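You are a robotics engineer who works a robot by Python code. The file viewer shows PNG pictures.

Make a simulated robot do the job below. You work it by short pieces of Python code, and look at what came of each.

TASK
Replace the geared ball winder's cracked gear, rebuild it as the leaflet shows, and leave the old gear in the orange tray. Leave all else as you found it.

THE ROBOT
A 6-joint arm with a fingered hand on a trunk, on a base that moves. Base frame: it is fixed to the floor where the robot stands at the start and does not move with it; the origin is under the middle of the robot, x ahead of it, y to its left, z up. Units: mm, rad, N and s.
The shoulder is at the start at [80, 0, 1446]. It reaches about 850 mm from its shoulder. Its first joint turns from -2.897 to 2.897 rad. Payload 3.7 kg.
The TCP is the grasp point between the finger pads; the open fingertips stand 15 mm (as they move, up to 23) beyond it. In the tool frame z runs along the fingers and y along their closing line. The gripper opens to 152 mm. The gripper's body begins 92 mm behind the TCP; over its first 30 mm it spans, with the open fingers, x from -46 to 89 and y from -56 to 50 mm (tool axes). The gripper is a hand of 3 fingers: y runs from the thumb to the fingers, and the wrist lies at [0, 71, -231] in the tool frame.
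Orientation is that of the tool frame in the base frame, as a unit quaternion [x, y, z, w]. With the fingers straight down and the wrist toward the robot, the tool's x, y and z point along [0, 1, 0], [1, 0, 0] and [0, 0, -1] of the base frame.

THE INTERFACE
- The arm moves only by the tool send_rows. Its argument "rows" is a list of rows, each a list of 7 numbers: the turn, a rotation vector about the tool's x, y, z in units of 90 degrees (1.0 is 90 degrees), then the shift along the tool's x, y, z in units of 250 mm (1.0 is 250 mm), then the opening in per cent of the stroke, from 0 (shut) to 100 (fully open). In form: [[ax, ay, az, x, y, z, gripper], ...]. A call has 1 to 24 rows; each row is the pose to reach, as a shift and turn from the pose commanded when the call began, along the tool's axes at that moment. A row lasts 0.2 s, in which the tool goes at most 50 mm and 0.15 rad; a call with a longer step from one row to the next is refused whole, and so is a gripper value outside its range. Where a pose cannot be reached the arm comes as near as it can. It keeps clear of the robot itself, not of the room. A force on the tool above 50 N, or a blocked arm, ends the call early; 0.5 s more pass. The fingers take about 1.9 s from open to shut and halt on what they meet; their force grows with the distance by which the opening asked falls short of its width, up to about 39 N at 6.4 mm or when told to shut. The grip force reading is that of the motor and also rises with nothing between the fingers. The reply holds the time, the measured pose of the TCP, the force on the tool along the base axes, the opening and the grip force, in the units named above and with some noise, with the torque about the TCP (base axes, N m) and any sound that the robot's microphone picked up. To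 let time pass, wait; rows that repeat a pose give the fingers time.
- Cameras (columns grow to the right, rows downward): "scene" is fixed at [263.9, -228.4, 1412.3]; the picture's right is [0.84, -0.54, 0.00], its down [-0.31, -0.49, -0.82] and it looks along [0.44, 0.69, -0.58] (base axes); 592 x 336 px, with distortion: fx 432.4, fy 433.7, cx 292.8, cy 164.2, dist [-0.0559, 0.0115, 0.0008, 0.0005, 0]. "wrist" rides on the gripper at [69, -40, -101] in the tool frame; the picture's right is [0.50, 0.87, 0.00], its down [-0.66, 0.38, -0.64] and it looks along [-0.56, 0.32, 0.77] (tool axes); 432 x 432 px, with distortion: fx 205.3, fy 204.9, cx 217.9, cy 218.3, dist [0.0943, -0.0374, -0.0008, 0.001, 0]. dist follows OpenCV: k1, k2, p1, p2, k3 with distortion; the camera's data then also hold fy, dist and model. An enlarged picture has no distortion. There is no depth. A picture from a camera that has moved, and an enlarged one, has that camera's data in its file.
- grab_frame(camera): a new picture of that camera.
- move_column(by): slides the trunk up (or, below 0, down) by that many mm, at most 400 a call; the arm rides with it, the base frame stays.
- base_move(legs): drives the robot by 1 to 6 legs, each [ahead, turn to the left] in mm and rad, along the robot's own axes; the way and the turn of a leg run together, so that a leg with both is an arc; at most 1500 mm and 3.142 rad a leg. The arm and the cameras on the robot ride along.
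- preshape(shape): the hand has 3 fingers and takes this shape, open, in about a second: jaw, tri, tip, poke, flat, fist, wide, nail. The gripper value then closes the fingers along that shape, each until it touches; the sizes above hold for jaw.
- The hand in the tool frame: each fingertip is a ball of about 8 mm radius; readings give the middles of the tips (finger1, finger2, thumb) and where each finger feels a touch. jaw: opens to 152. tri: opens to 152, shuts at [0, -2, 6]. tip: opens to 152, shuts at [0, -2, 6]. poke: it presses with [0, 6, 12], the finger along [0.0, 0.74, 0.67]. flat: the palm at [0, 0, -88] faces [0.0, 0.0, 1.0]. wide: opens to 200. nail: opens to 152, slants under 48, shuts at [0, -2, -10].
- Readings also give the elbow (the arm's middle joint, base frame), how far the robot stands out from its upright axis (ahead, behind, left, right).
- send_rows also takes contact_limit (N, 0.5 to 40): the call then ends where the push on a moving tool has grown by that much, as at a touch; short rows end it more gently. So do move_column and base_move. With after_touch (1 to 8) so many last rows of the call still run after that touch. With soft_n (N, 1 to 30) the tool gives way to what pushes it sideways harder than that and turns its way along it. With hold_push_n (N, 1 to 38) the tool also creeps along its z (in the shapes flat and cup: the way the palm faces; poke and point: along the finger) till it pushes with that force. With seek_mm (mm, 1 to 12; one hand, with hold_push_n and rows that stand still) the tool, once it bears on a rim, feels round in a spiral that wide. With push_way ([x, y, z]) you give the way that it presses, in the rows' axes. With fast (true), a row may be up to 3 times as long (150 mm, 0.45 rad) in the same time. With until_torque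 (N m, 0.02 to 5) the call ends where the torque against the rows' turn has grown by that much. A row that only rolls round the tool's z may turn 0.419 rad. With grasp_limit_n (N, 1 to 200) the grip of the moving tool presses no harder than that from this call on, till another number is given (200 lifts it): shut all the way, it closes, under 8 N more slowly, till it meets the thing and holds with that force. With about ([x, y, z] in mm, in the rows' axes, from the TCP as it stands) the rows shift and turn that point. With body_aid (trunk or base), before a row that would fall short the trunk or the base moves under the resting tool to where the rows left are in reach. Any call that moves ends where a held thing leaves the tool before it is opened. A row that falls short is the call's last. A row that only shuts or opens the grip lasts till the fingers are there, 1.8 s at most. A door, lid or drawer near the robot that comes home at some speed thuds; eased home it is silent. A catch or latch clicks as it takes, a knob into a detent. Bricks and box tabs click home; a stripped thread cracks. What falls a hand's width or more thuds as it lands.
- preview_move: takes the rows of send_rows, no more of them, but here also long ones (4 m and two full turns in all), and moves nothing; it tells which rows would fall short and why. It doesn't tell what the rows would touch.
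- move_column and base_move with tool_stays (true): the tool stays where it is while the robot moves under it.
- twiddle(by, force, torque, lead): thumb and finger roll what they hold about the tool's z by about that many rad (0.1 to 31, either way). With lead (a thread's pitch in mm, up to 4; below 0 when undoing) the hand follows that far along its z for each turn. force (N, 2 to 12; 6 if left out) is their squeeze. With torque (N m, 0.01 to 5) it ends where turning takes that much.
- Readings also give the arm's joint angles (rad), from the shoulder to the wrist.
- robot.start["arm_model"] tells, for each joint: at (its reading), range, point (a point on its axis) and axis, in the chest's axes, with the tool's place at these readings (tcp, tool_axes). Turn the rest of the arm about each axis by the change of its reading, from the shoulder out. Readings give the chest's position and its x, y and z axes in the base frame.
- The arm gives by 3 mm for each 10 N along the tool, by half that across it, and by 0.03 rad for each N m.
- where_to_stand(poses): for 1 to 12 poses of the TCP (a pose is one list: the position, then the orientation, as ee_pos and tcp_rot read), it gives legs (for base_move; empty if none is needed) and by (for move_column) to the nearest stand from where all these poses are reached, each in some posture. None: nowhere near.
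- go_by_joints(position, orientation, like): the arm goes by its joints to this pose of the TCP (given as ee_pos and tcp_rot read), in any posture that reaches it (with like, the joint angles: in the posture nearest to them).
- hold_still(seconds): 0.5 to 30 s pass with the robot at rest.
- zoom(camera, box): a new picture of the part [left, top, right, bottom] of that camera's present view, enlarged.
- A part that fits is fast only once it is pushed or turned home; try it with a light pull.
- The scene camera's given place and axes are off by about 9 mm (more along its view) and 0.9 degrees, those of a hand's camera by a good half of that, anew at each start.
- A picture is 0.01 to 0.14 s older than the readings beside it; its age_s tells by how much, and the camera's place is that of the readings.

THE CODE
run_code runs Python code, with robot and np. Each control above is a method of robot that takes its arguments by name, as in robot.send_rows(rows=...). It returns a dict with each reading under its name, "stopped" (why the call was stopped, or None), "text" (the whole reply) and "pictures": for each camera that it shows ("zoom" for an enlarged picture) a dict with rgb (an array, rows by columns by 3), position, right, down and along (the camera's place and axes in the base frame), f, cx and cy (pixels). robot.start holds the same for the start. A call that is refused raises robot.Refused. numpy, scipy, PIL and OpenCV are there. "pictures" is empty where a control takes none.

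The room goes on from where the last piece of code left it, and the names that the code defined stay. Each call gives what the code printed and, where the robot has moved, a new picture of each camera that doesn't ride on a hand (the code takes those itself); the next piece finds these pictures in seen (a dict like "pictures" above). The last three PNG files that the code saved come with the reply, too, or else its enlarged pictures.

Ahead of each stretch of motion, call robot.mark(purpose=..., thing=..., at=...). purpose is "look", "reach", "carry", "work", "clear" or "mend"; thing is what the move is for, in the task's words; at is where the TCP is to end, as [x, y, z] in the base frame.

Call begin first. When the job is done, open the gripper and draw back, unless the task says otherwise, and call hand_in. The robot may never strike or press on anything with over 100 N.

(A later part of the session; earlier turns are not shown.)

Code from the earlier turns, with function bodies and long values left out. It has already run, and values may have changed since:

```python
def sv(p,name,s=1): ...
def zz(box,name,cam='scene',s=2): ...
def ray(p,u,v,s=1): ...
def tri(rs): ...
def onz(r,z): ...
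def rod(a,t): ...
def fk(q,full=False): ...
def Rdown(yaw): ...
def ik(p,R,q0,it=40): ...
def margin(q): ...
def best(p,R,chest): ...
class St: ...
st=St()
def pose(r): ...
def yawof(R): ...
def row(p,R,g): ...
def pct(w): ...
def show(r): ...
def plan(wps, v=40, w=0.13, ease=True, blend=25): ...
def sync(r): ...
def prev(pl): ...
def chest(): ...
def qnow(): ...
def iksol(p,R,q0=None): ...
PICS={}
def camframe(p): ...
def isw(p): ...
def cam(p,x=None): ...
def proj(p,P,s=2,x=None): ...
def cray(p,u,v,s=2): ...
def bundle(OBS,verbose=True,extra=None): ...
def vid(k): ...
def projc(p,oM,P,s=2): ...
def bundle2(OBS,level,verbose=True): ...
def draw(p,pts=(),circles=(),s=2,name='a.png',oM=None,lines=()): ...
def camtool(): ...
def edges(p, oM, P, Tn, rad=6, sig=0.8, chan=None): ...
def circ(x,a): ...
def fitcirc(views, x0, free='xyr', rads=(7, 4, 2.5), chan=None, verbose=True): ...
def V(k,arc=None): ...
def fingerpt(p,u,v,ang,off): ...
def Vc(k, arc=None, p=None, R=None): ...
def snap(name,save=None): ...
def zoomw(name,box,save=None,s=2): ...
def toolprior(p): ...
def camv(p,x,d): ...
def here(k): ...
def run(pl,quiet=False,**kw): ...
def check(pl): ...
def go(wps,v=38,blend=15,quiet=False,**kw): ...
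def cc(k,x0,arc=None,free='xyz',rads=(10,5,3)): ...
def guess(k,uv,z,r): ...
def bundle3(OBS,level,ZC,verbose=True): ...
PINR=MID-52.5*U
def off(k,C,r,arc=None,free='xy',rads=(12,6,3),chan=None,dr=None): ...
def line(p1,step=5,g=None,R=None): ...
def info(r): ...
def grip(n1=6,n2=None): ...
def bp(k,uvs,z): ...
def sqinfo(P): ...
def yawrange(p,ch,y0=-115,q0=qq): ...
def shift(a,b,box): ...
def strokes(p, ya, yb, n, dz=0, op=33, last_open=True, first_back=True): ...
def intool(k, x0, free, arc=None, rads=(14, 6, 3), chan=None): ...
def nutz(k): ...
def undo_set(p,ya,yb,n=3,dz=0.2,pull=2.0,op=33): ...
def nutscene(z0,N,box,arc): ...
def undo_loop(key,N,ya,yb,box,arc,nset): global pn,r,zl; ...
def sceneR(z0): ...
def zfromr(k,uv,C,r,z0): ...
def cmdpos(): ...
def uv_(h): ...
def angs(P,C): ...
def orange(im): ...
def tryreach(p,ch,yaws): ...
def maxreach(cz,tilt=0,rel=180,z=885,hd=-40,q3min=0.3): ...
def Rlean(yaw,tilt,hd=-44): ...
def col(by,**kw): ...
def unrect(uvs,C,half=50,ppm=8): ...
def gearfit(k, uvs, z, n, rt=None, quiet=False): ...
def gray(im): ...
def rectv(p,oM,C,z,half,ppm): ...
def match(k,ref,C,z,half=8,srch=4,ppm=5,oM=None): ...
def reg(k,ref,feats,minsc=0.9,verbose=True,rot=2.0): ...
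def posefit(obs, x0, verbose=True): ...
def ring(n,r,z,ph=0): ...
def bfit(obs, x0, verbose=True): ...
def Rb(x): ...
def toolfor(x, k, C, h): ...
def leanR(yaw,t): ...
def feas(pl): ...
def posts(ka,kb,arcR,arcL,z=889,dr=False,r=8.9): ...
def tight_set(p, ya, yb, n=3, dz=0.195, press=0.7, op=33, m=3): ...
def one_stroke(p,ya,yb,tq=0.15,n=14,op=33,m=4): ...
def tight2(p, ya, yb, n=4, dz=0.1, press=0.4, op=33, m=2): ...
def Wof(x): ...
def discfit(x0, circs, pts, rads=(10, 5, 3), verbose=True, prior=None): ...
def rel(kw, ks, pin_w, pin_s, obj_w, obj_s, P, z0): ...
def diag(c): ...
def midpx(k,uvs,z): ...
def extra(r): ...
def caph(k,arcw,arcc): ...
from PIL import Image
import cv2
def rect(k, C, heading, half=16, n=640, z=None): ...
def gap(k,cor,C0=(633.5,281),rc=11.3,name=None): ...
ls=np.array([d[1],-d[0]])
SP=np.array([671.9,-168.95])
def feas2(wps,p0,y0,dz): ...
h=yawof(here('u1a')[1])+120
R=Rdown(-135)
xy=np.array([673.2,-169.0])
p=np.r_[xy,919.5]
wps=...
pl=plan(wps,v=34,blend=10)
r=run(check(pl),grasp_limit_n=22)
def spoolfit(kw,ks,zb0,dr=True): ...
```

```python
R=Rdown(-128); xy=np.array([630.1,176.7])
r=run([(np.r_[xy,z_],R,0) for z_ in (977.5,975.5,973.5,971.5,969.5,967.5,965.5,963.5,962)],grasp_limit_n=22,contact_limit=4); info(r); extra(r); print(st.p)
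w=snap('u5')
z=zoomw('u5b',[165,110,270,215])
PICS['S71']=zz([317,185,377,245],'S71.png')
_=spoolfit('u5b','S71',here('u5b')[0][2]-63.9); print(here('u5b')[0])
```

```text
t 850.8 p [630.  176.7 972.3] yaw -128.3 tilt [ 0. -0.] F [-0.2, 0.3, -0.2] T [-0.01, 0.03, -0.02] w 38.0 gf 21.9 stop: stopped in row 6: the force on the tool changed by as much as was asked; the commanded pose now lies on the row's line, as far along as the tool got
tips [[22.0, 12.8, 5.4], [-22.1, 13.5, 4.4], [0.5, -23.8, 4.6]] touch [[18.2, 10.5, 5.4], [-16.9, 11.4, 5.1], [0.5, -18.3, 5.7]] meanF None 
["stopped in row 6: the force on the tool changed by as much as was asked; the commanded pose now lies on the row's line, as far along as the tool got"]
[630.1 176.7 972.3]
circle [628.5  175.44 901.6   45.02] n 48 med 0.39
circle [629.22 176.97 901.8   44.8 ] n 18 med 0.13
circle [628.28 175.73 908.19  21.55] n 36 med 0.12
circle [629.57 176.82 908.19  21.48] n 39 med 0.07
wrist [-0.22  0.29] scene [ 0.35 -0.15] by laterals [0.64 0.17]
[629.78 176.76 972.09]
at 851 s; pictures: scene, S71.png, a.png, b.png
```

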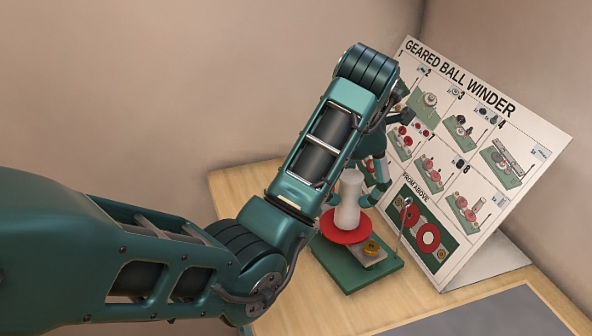

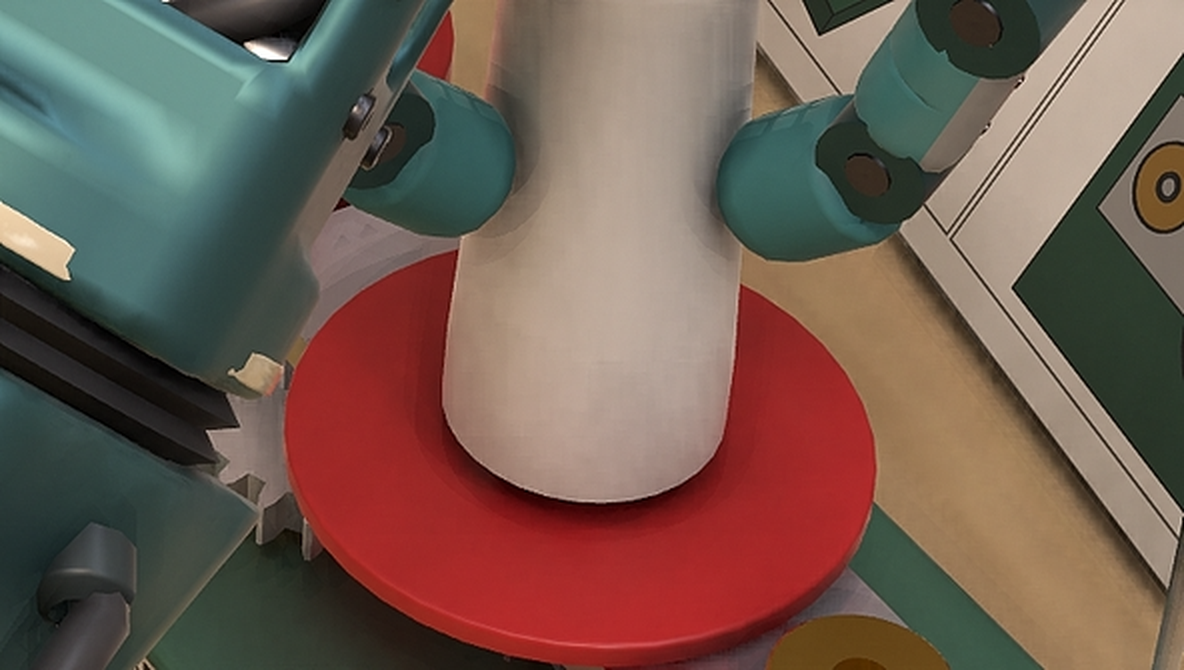

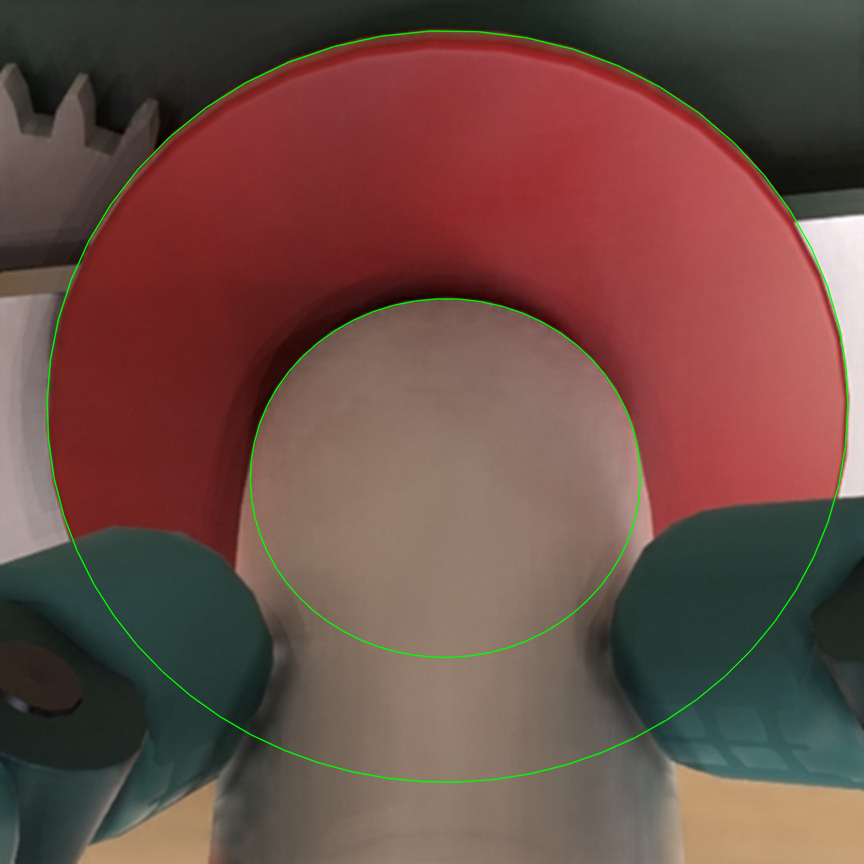

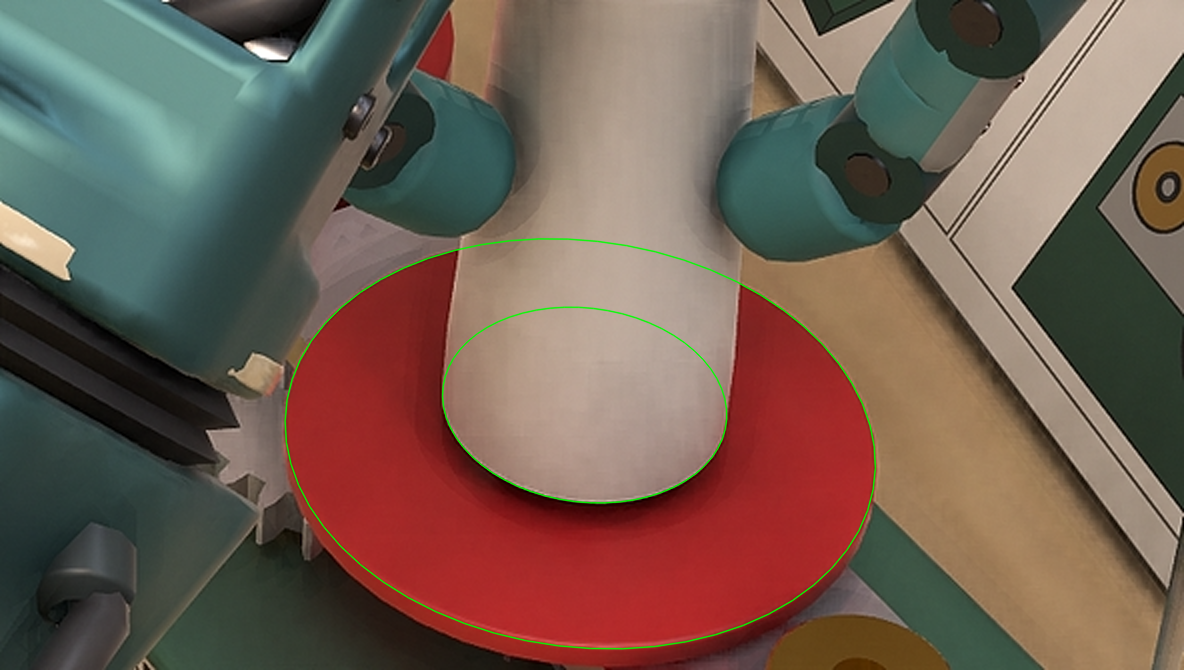

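```python
def sheight(ks,z0):
    pls=fitcirc([V(ks,[(-40,-5),(100,135)])],[*PINR[:2],901.8,44.8],'xy',rads=(6,4,2),verbose=False)
    bs=fitcirc([V(ks,[(228-78,228+78)])],[*pls[:2],z0,21.5],'xy',rads=(8,4,2),verbose=False)
    bz=fitcirc([V(ks,[(228-50,228+50)])],[*pls[:2],z0,21.5],'z',rads=(8,4,2),verbose=False)
    print(ks,pls[:2].round(2),'foot lateral',((bs[:2]-pls[:2])@ls).round(2),'foot z',bz[2].round(2))
    return pls,bz
for k,z0 in (('S1',902),('S2',902),('S3',902),('S70',915),('S71',908)):
    try:
        a,b=sheight(k,z0)
        if k in('S1','S3'): draw(PICS[k],circles=[(a[:3],a[3]),(b[:3],b[3])],oM=V(k)[1],name='d_'+k+'.png')
    except Exception as e: print(k,e)
# boss top in the scene's frame
k='S65'; pls=fitcirc([V(k,[(-40,-5),(100,135)])],[*PINR[:2],901.8,44.8],'xy',rads=(10,4,2))
bb=fitcirc([V(k,[(228-70,228+70)])],[*pls[:2],901.5,16.5],'zr',rads=(10,4,2))
draw(PICS[k],circles=[(pls[:3],pls[3]),(bb[:3],bb[3]),(np.r_[bb[:2],bb[2]+7.7],16.)],oM=V(k)[1],name='d_S65.png')
```

```text
S1 [629.06 176.83] foot lateral 0.06 foot z 902.35
S2 [629.06 177.  ] foot lateral 0.07 foot z 902.35
S3 [629.73 176.43] foot lateral -0.12 foot z 903.99
S70 [629.22 177.1 ] foot lateral -0.76 foot z 913.57
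S71 [629.22 176.97] foot lateral 0.36 foot z 908.35
circle [629.15 177.01 901.8   44.8 ] n 17 med 0.19
circle [629.15 177.01 903.35  17.93] n 32 med 0.27
at 851 s; pictures: d_S1.png, d_S3.png, d_S65.png
```

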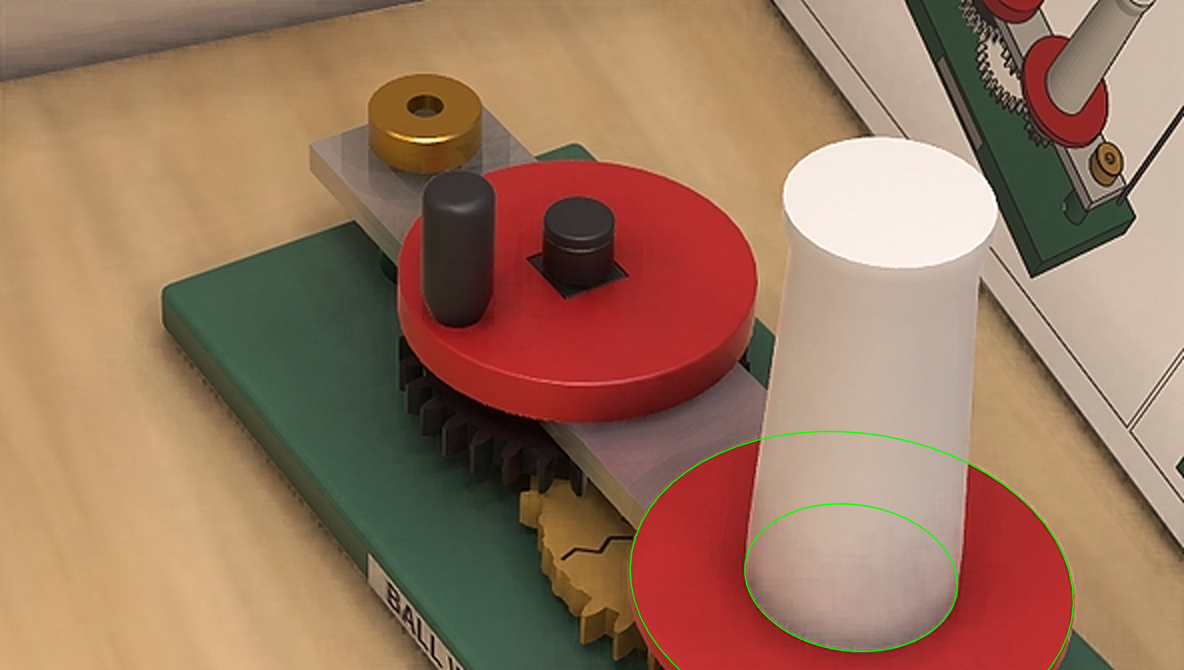

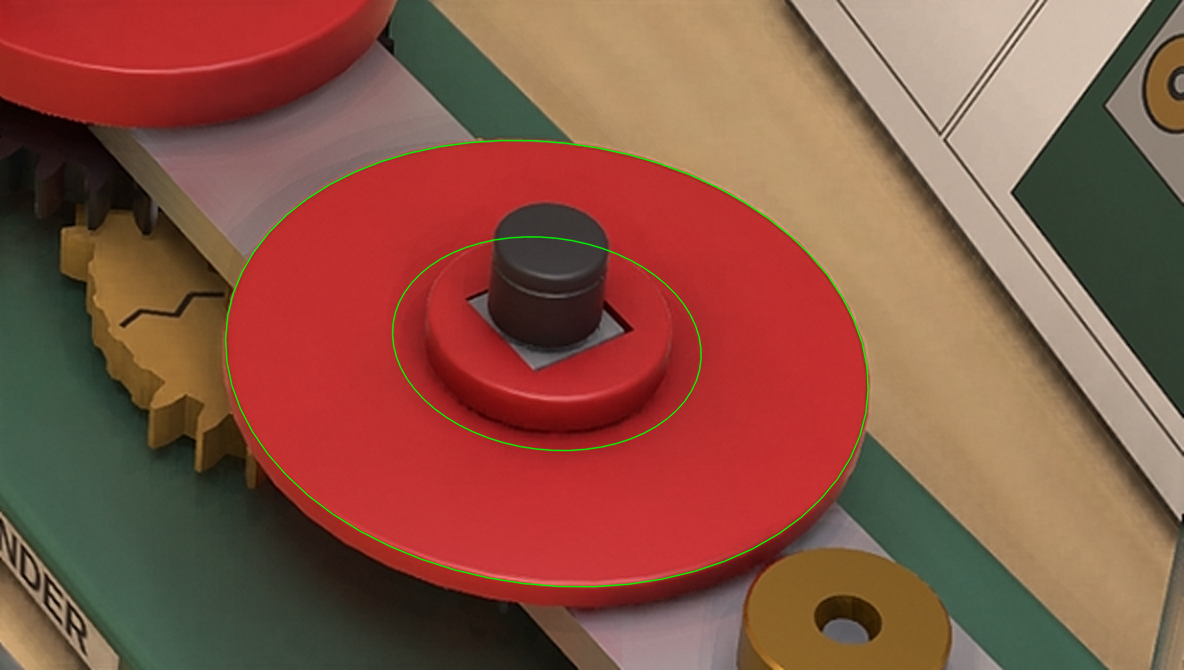

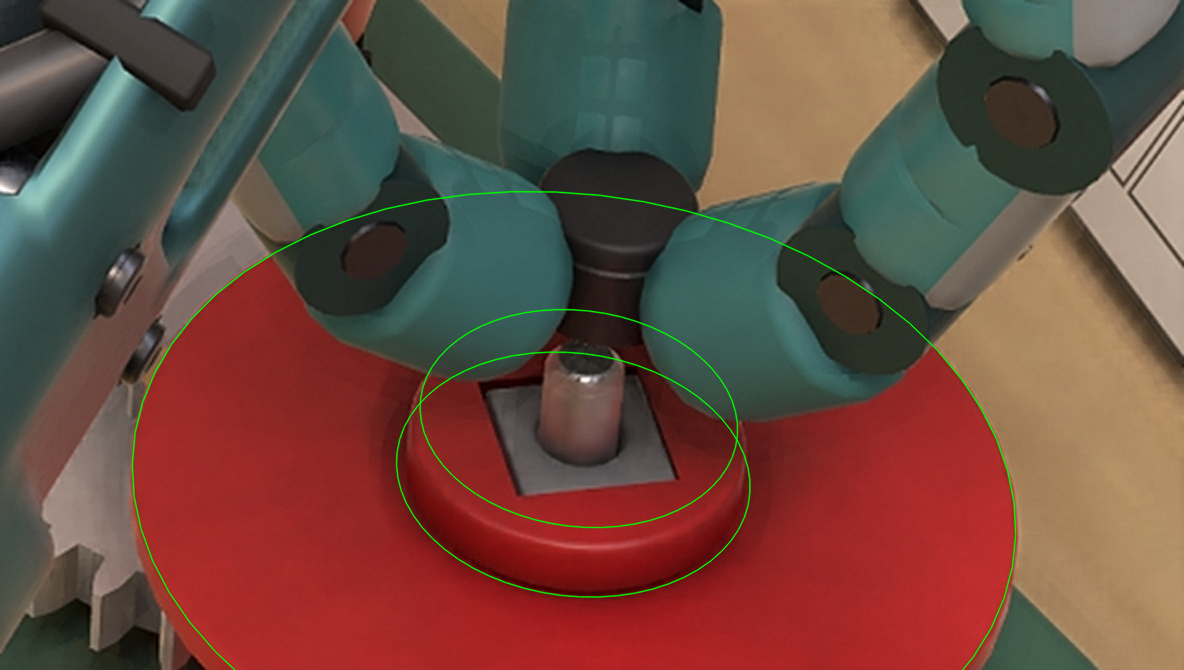

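```python
xy=np.array([629.3,176.5])
r=run([(np.r_[xy,z_],R,0) for z_ in (971.5,970,968.5,967,965.5,965.5,965.5)],grasp_limit_n=22); info(r); extra(r); print(st.p)
z=zoomw('u6b',[165,110,270,215])
PICS['S72']=zz([317,185,377,245],'S72.png')
a,b=sheight('S72',905)
_=spoolfit('u6b','S72',b[2],dr=False); print(here('u6b')[0])
```

```text
t 852.6 p [629.1 177.5 966.5] yaw -128.2 tilt [ 0. -0.] F [0.2, 0.1, 2.3] T [-0.04, 0.0, -0.02] w 37.9 gf 22.7 stop: None
tips [[22.0, 12.8, 5.4], [-22.1, 13.5, 4.4], [0.5, -23.8, 4.6]] touch [[18.1, 10.6, 5.1], [-17.1, 11.0, 4.3], [-0.1, -18.7, 5.0]] meanF [-0.1, 0.16, 1.41] 
['mean force: [-0.1, 0.16, 1.41]']
[629.3 176.5 965.5]
S72 [628.86 176.73] foot lateral -0.26 foot z 902.12
circle [628.52 176.51 901.6   44.88] n 48 med 0.4
circle [628.86 176.72 901.8   44.8 ] n 17 med 0.15
circle [626.77 176.62 902.12  21.58] n 35 med 0.12
circle [628.64 176.9  902.12  21.49] n 39 med 0.07
wrist [-1.76  0.11] scene [-0.21  0.18] by laterals [-0.45 -0.08]
[628.41 177.57 966.53]
at 853 s; pictures: scene, S72.png
```

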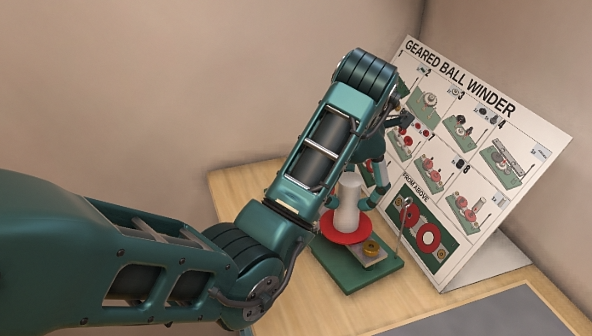

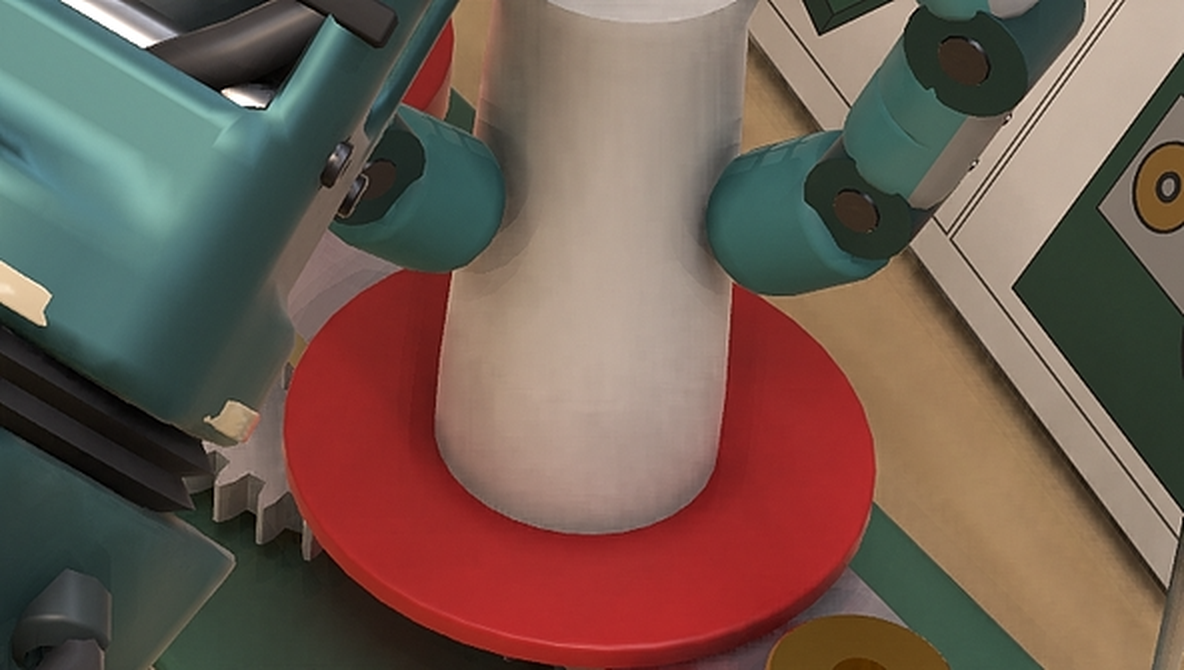

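```python
robot.mark(purpose='work',thing='white spool (press home)',at=[629.3,176.5,965.5])
r=run([(np.r_[xy,z_],R,0) for z_ in (963.5,961.5,959.5,957.5,955.5,954.5,954.5,954.5)],grasp_limit_n=26); info(r); extra(r); print(st.p)
z=zoomw('u7b',[165,110,270,215])
PICS['S73']=zz([317,185,377,245],'S73.png')
a,b=sheight('S73',902.2)
```

```text
t 854.3 p [630.3 177.3 966.3] yaw -128.1 tilt [ 0.72 -0.01] F [-0.8, -0.4, 17.7] T [0.02, 0.08, 0.0] w 38.2 gf 26.2 stop: None
tips [[22.0, 12.8, 5.4], [-22.1, 13.5, 4.4], [-0.2, -22.7, 4.8]] touch [[18.2, 11.4, 5.2], [-17.1, 11.4, 5.4], [-0.2, -18.3, 5.1]] meanF [-1.66, -0.32, 18.03] 
['mean force: [-1.66, -0.32, 18.03]']
[629.3 176.5 954.5]
S73 [629.04 176.71] foot lateral -0.22 foot z 902.26
at 854 s; pictures: scene, S73.png
```

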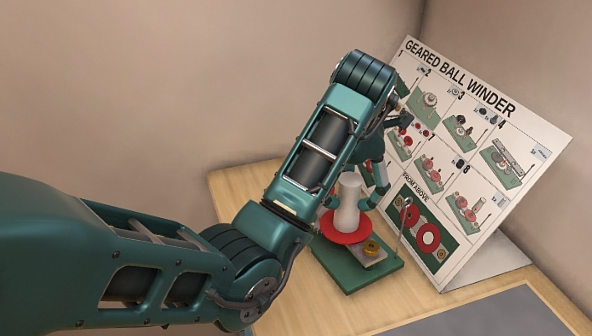

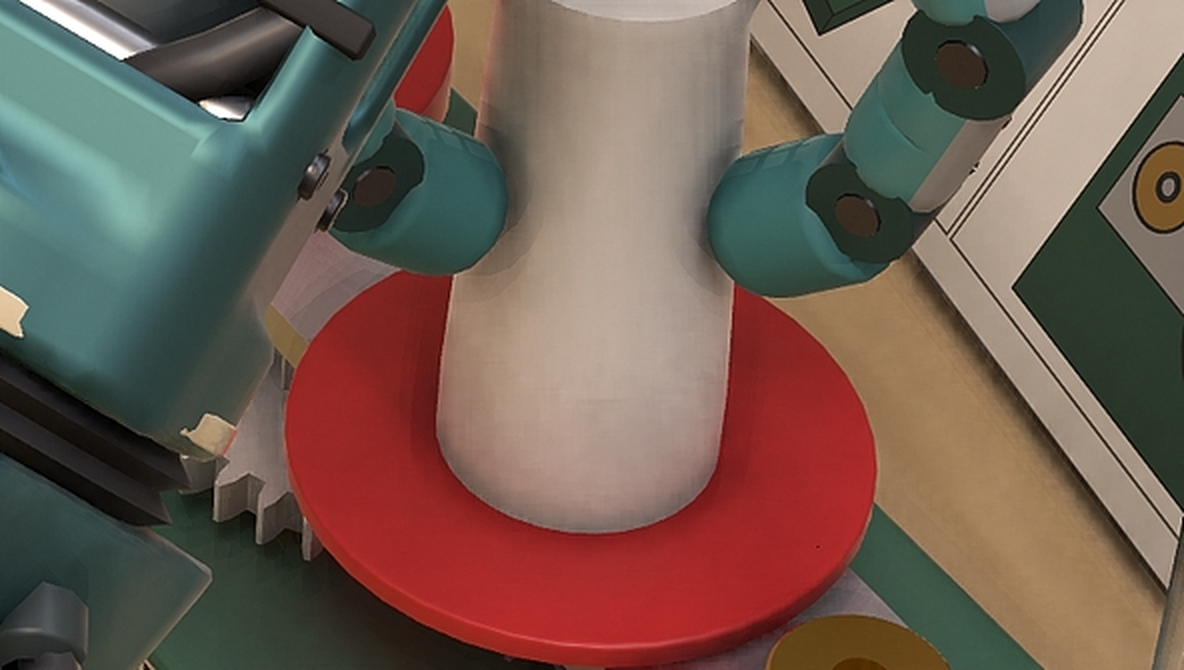

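```python
w=snap('u7')
for k,z0 in (('v4',1000.),('v5',1001.),('v6',1018.),('m2',953.5),('u2',953.5),('u3',955.),('u5',1006.),('u7',1001.)):
    t=here(k)[0]
    C=PINR[:2] if t[1]>0 else SP
    x=fitcirc([V(k)],[*C,z0,19.7],'xyz',rads=(8,4,3),verbose=False)
    s=''
    if t[1]>0:
        h=yawof(here(k)[1])+120
        pw=fitcirc([V(k,[(h-95,h+95)])],[*PINR[:2],901.6,45.],'xy',rads=(5,3,2),verbose=False)
        x2=fitcirc([V(k)],[*pw[:2],z0,19.7],'z',rads=(8,4,3),verbose=False)
        f=fitcirc([V(k,[(h-60,h+60)])],[*pw[:2],z0-98,21.5],'z',rads=(5,3,2),verbose=False)
        s=f'platter {pw[:2].round(2)} top z on axis {x2[2]:.2f} foot z {f[2]:.2f}'
    print(k,t.round(2),'top',x[:3].round(2),'top-tcp',round(x[2]-t[2],2),s)
```

```text
v4 [626.45 176.97 967.21] top [ 629.49  175.96 1000.79] top-tcp 33.58 platter [628.52 176.19] top z on axis 999.93 foot z 905.43
v5 [626.49 176.28 967.54] top [ 626.03  177.32 1000.91] top-tcp 33.38 platter [628.01 175.88] top z on axis 1002.15 foot z 906.95
v6 [628.52 176.54 984.25] top [ 628.01  177.59 1017.56] top-tcp 33.31 platter [629.29 176.11] top z on axis 1018.18 foot z 920.64
m2 [ 671.85 -168.9   919.86] top [ 672.45 -167.88  953.52] top-tcp 33.65 
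u2 [ 671.09 -168.56  921.39] top [ 672.95 -169.4   954.37] top-tcp 32.97 
u3 [ 671.14 -168.65  921.39] top [ 672.09 -169.58  955.3 ] top-tcp 33.91 
u5 [629.78 176.76 972.09] top [ 631.03  175.85 1006.53] top-tcp 34.44 platter [628.46 175.71] top z on axis 1004.65 foot z 908.52
u7 [629.79 177.18 965.6 ] top [ 630.63  176.14 1000.96] top-tcp 35.36 platter [629.48 176.1 ] top z on axis 1000.09 foot z 906.15
at 854 s; pictures: none, as the robot has not moved
```

```python
print(robot.start['ee_pos'],robot.start['tcp_rot'],robot.start['chest position'])
robot.mark(purpose='clear',thing='white spool',at=[628.8,176.3,1066])
xy=np.array([628.8,176.3])
r=run([(np.r_[629.3,176.5,959],R,0),(np.r_[629.1,176.4,963],R,0),(np.r_[xy,965],R,0),(np.r_[xy,965],R,pct(62))],grasp_limit_n=22); info(r); extra(r)
w=snap('u8','u8.png')
k='u8';h=yawof(here(k)[1])+120
pw=fitcirc([V(k,[(h-95,h+95)])],[*PINR[:2],901.6,45.],'xy',rads=(5,3,2))
x=fitcirc([V(k)],[*pw[:2],1000,19.7],'xyz',rads=(8,4,3))
x2=fitcirc([V(k)],[*pw[:2],1000,19.7],'z',rads=(8,4,3)); print(here(k)[0])
```

```text
[406.4, 440.3, 1092.0] [0.707, 0.708, 0.0, -0.001] [-0.6, 0.1, 1446.0]
t 856.0 p [628.2 176.4 966.4] yaw -128.2 tilt [-0.07 -0.22] F [-0.6, 1.3, -0.6] T [-0.01, 0.02, -0.01] w 61.6 gf 0.0 stop: None
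tips [[33.1, 19.3, 5.6], [-33.7, 18.5, 6.3], [0.2, -38.2, 6.5]] touch None meanF None 
[]
circle [627.9  175.58 901.6   45.  ] n 43 med 0.15
circle [ 628.68  175.44 1001.61   19.7 ] n 84 med 0.12
circle [ 627.9   175.58 1001.     19.7 ] n 84 med 0.21
[627.84 176.02 966.4 ]
at 856 s; pictures: scene, u8.png
```

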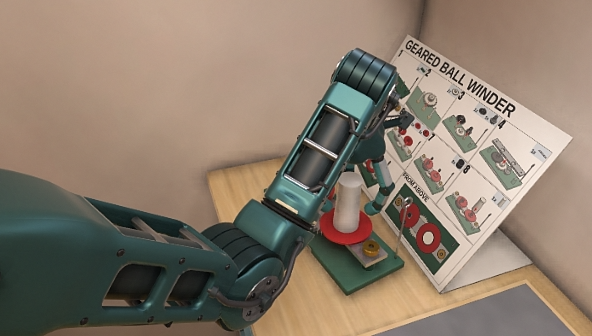

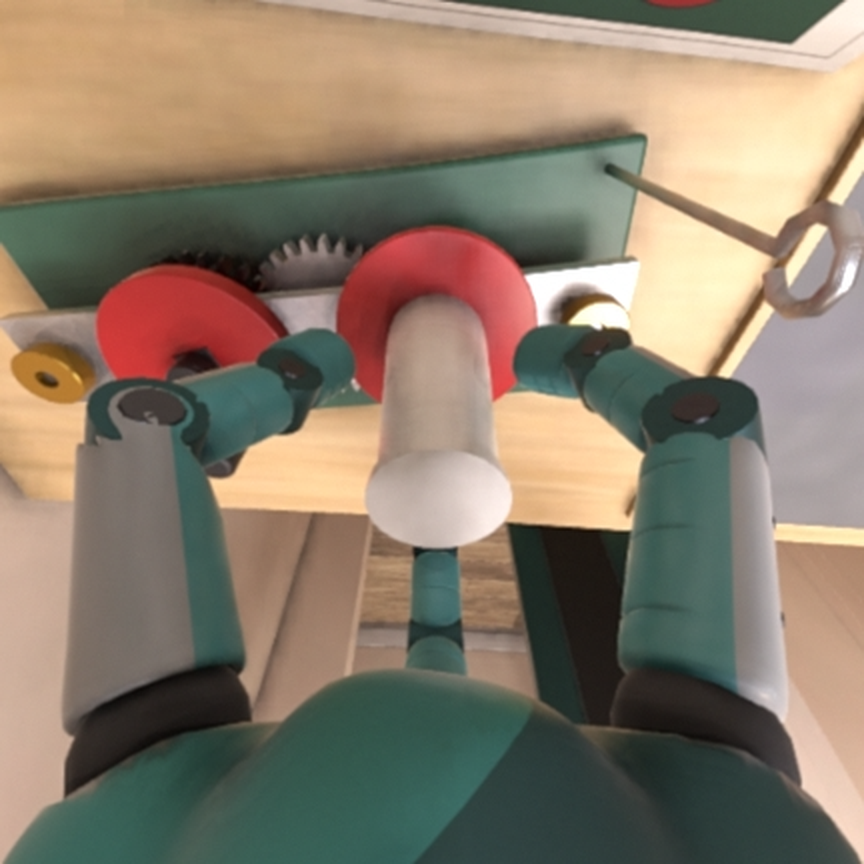

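```python
robot.mark(purpose='clear',thing='white spool',at=[628.8,176.3,1100])
r=col(135); extra(r)
w=snap('f1','f1.png')
z=zoomw('f1a',[60,40,330,200],'f1a.png')
PICS['S74']=zz([255,150,425,300],'S74.png')
```

```text
None [627.6, 176.5, 1100.8] [69.6, -0.2, 1444.3] [-0.4, 0.2, 0.7] cmd [ 628.8  176.3 1100. ] [ 628.56  176.   1100.57]
[]
at 858 s; pictures: scene, f1.png, f1a.png, S74.png
```

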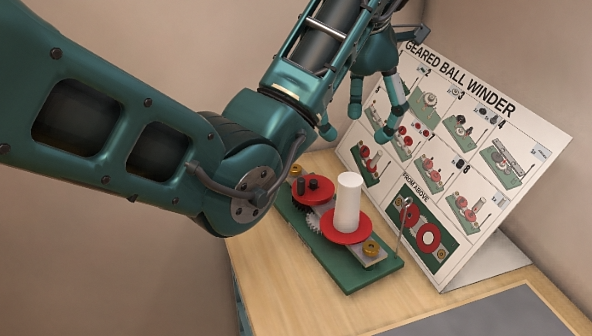

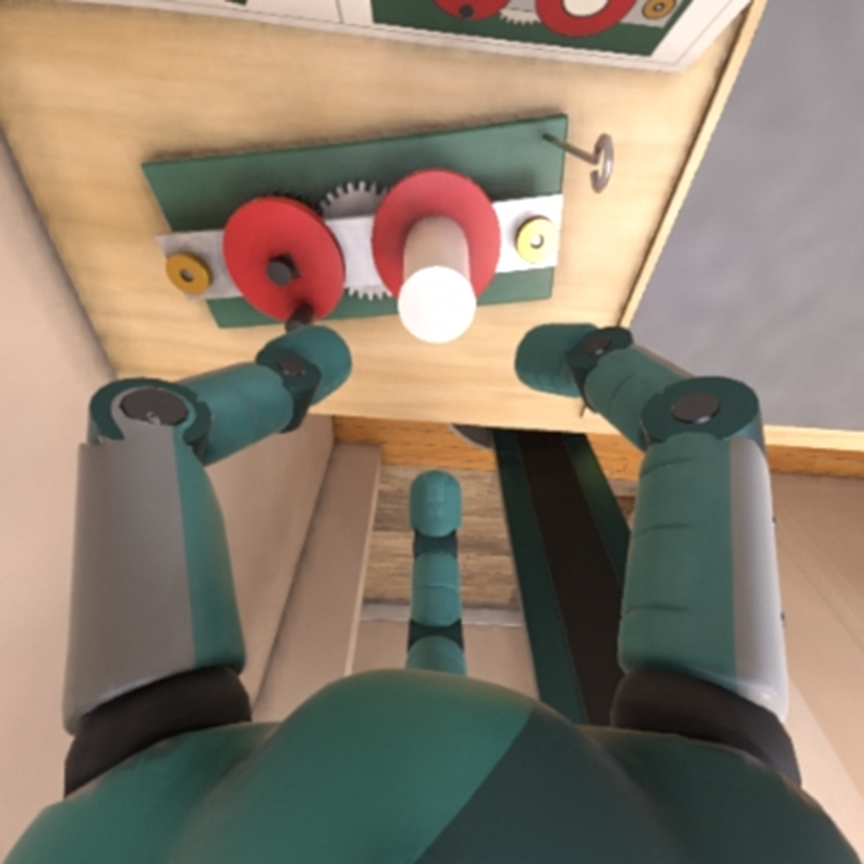

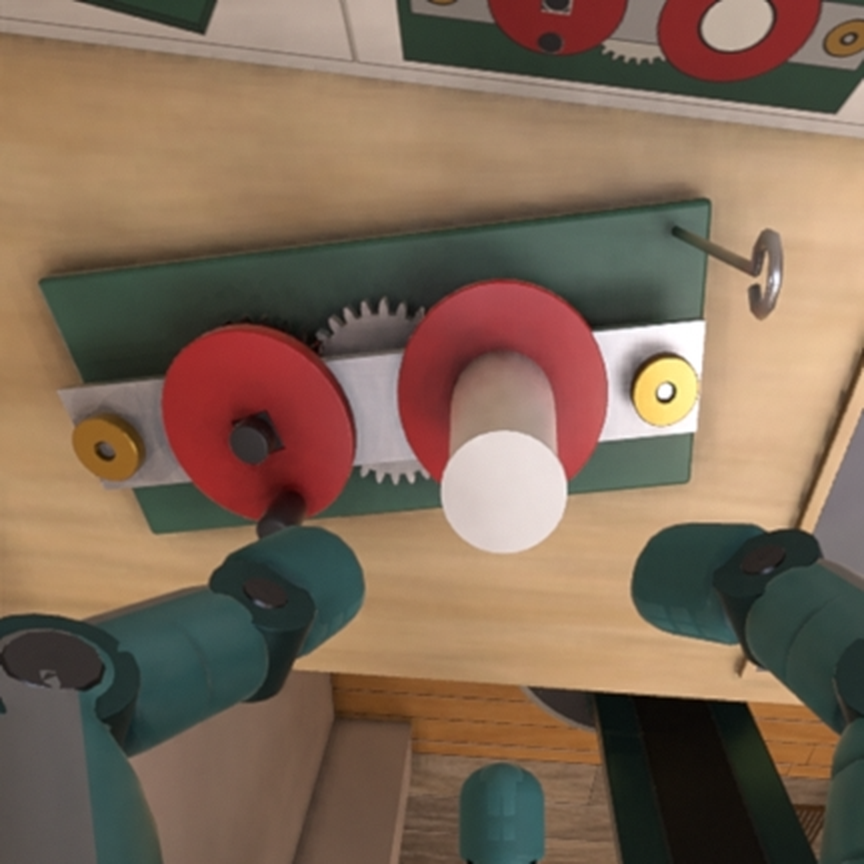

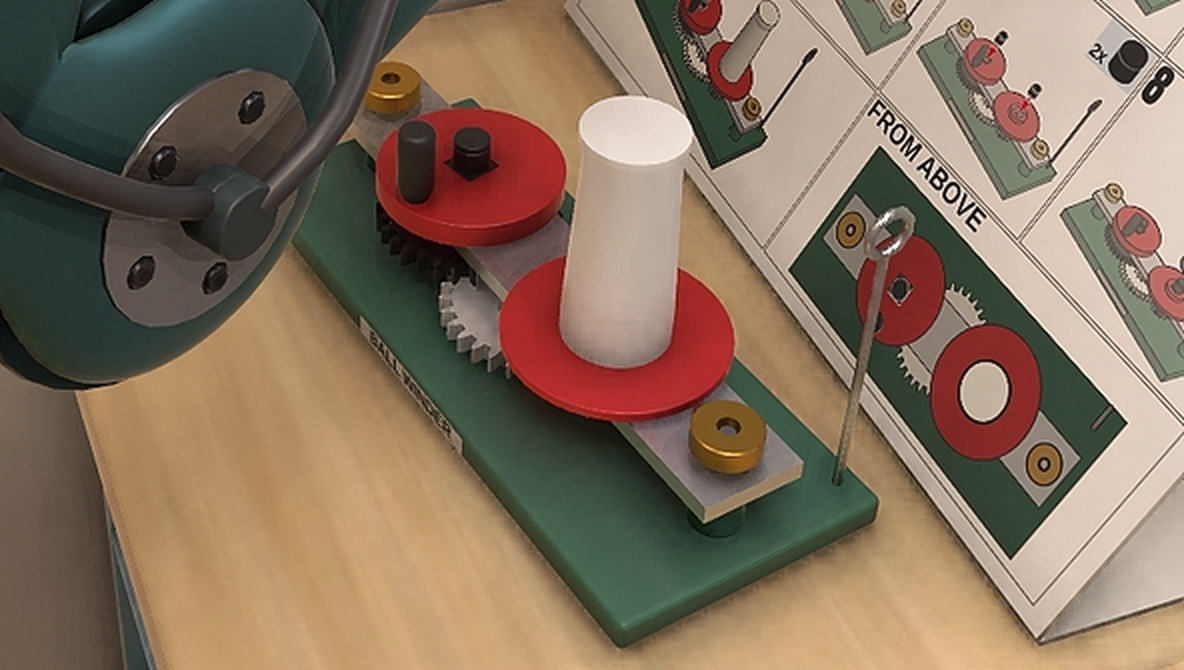

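```python
def warp(src,dst):
    # resample scene zoom src into the view of dst (same camera place)
    Md=np.array([dst['right'],dst['down'],dst['along']],float);Ms=np.array([src['right'],src['down'],src['along']],float)
    Kd=np.array([[dst['f'],0,dst['cx']],[0,dst['f'],dst['cy']],[0,0,1.]]);Ks=np.array([[src['f'],0,src['cx']],[0,src['f'],src['cy']],[0,0,1.]])
    H=Kd@Md@np.linalg.inv(Ms)@np.linalg.inv(Ks)
    return cv2.warpPerspective(src['rgb'],H,dst['rgb'].shape[1::-1],flags=cv2.INTER_CUBIC)
a=robot.zoom(camera='scene',box=[262,158,392,232])['pictures']['zoom']
b=robot.zoom(camera='scene',box=[268,203,438,300])['pictures']['zoom']
rows=[]
for s,k in ((a,'S1'),(b,'S2')):
    n=warp(s,PICS[k]);o=PICS[k]['rgb']
    d=np.clip(np.abs(n.astype(int)-o.astype(int))*3,0,255).astype(np.uint8)
    rows.append(np.hstack([o,n,d]))
Image.fromarray(np.vstack(rows)).save('cmp.png')
ims=[np.array(Image.fromarray(PICS[k]['rgb']).resize((600,600),Image.LANCZOS)) for k in ['t3','t4','g1']]
Image.fromarray(np.hstack(ims)).save('tray.png')
Image.fromarray(np.hstack([robot.start['pictures']['scene']['rgb'],robot.grab_frame(camera='scene')['pictures']['scene']['rgb']])).resize((1776,504),Image.LANCZOS).save('all.png')
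for tgt in ((570,60,1105),(560,100,1100),(540,176,1100),(520,260,1100)):
    print(tgt,feas(plan([(tgt,-128,pct(62))])))
```

```text
(570, 60, 1105) [0.3, 0.24, 0.18, 0.12, 0.09]
(560, 100, 1100) [0.3, 0.23, 0.16, 0.13]
(540, 176, 1100) [0.31, 0.25, 0.2, 0.18]
(520, 260, 1100) [0.3, 0.24, 0.18, 0.12, 0.09]
at 858 s; pictures: cmp.png, tray.png, all.png
```

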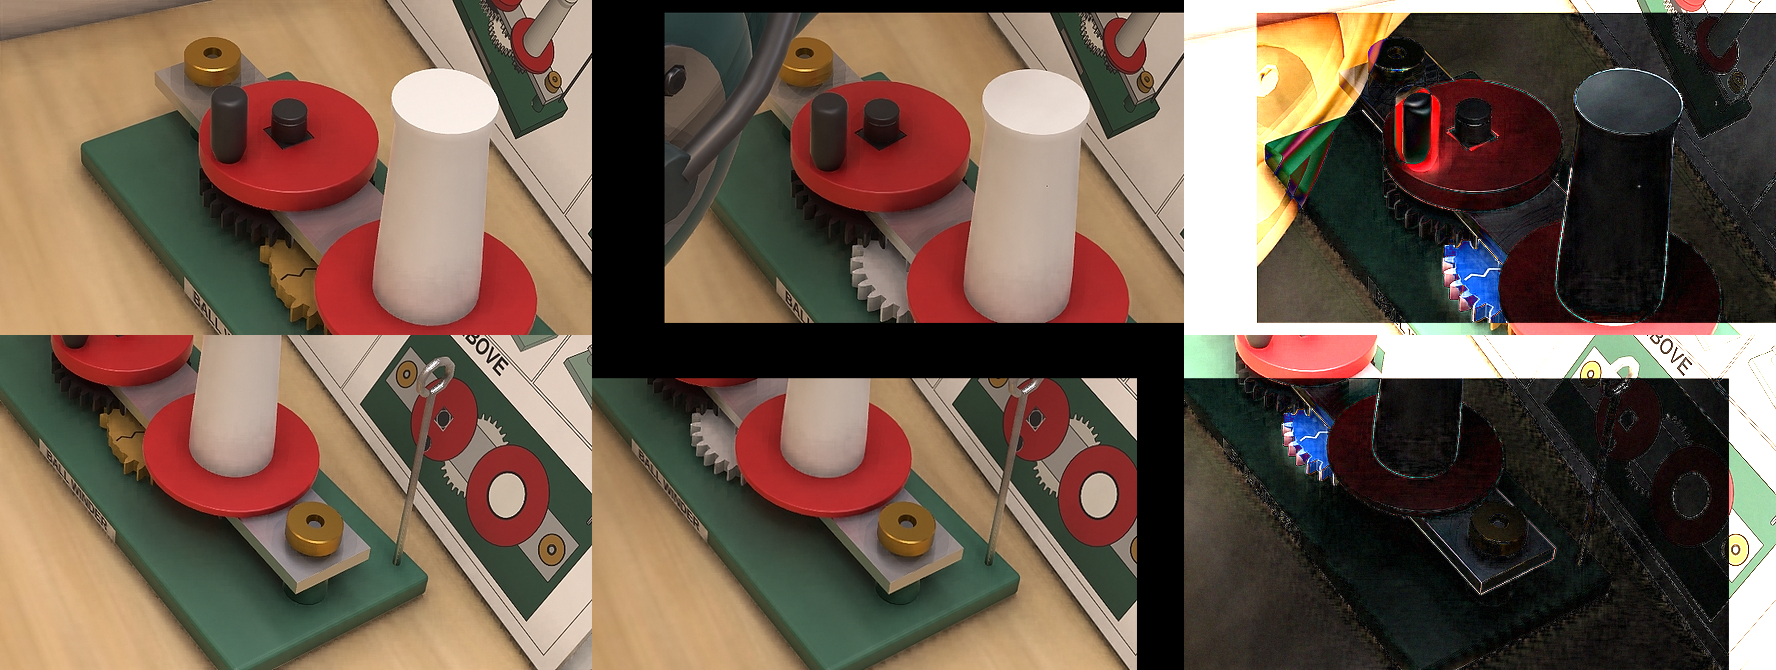

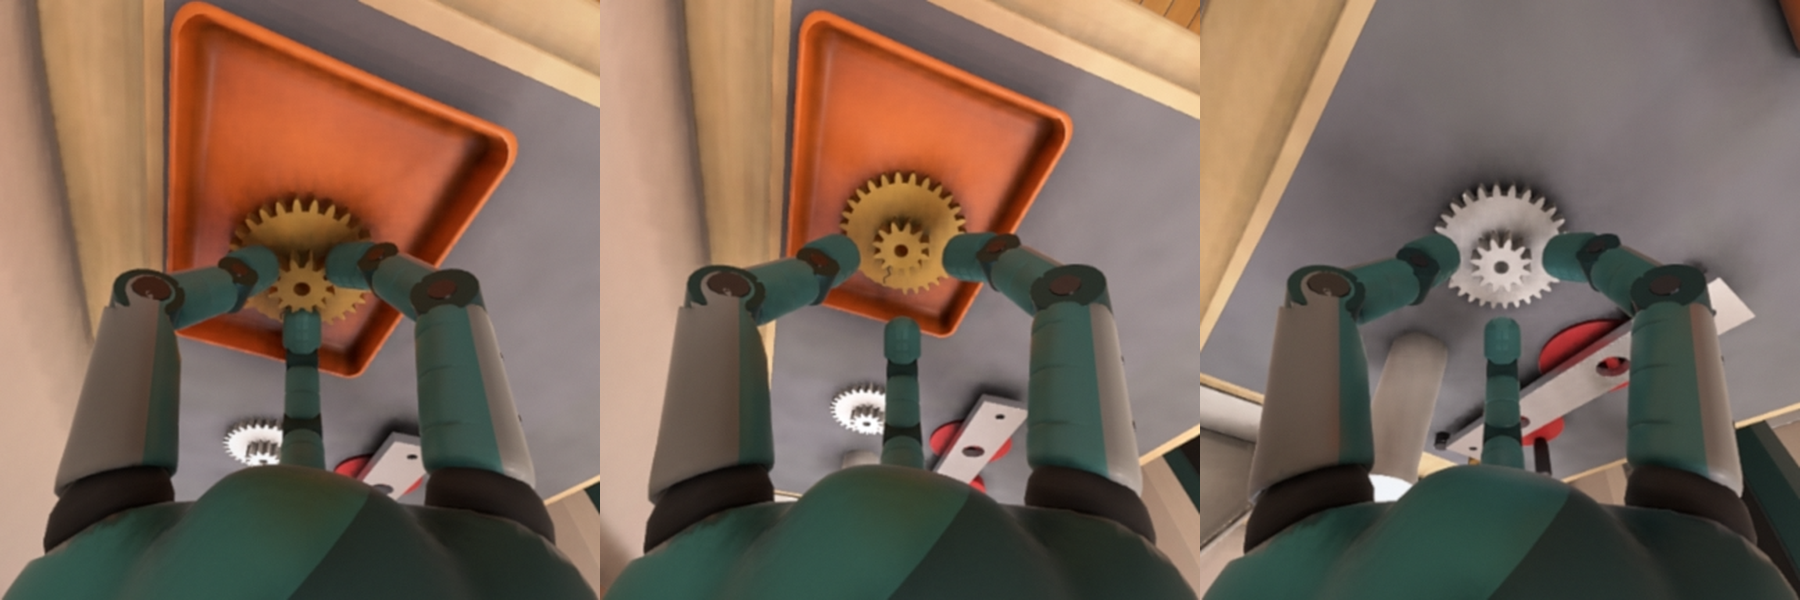

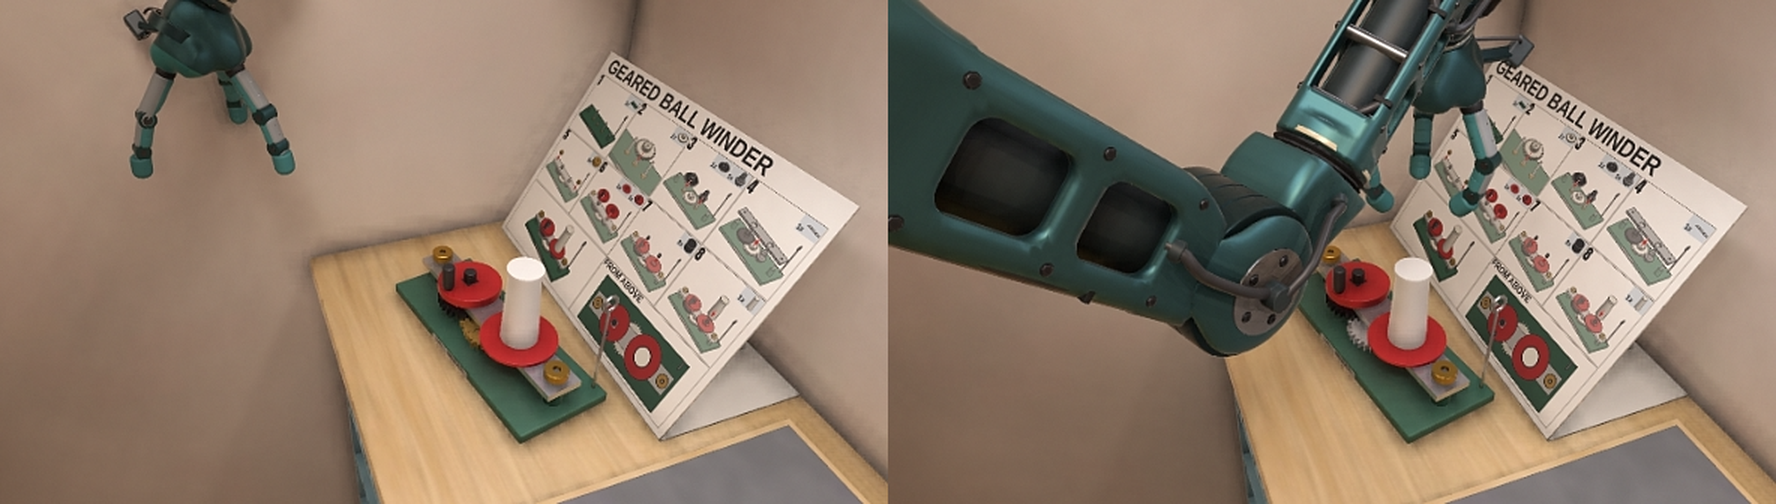

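```python
robot.mark(purpose='clear',thing='ball winder',at=[535,185,1108])
r=go([((535,185,1108),-128,pct(80))],v=30,grasp_limit_n=22); extra(r)
w=snap('f2','f2.png')
```

```text
t 859.8 p [ 535.   186.4 1109.1] yaw -128.2 tilt [ 0.03 -0.25] F [0.0, 0.1, -0.2] T [0.02, 0.0, 0.03] w 79.1 gf 0.0 stop: None
[]
at 860 s; pictures: scene, f2.png
```

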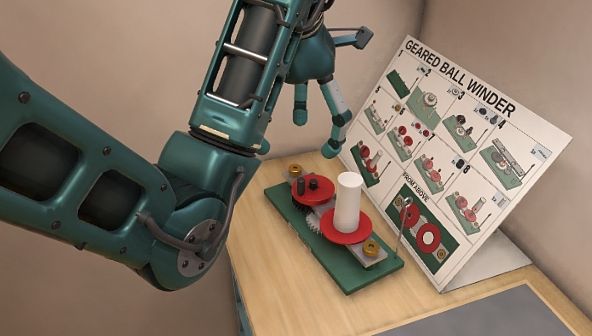

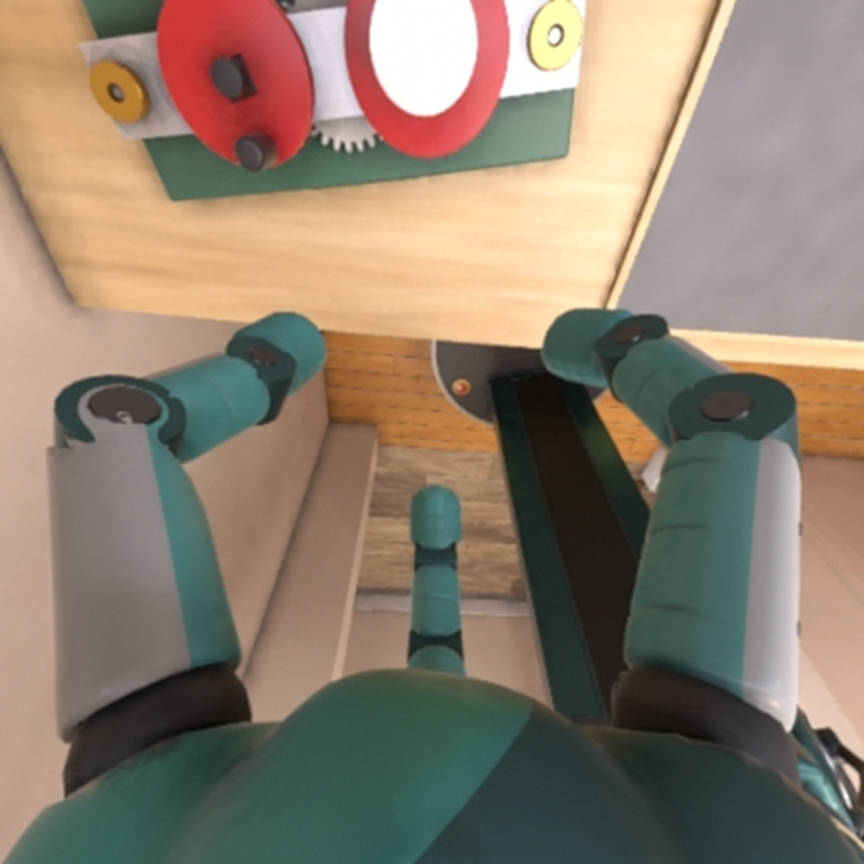

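Request:
hand_in()

```text
Handed in.
```

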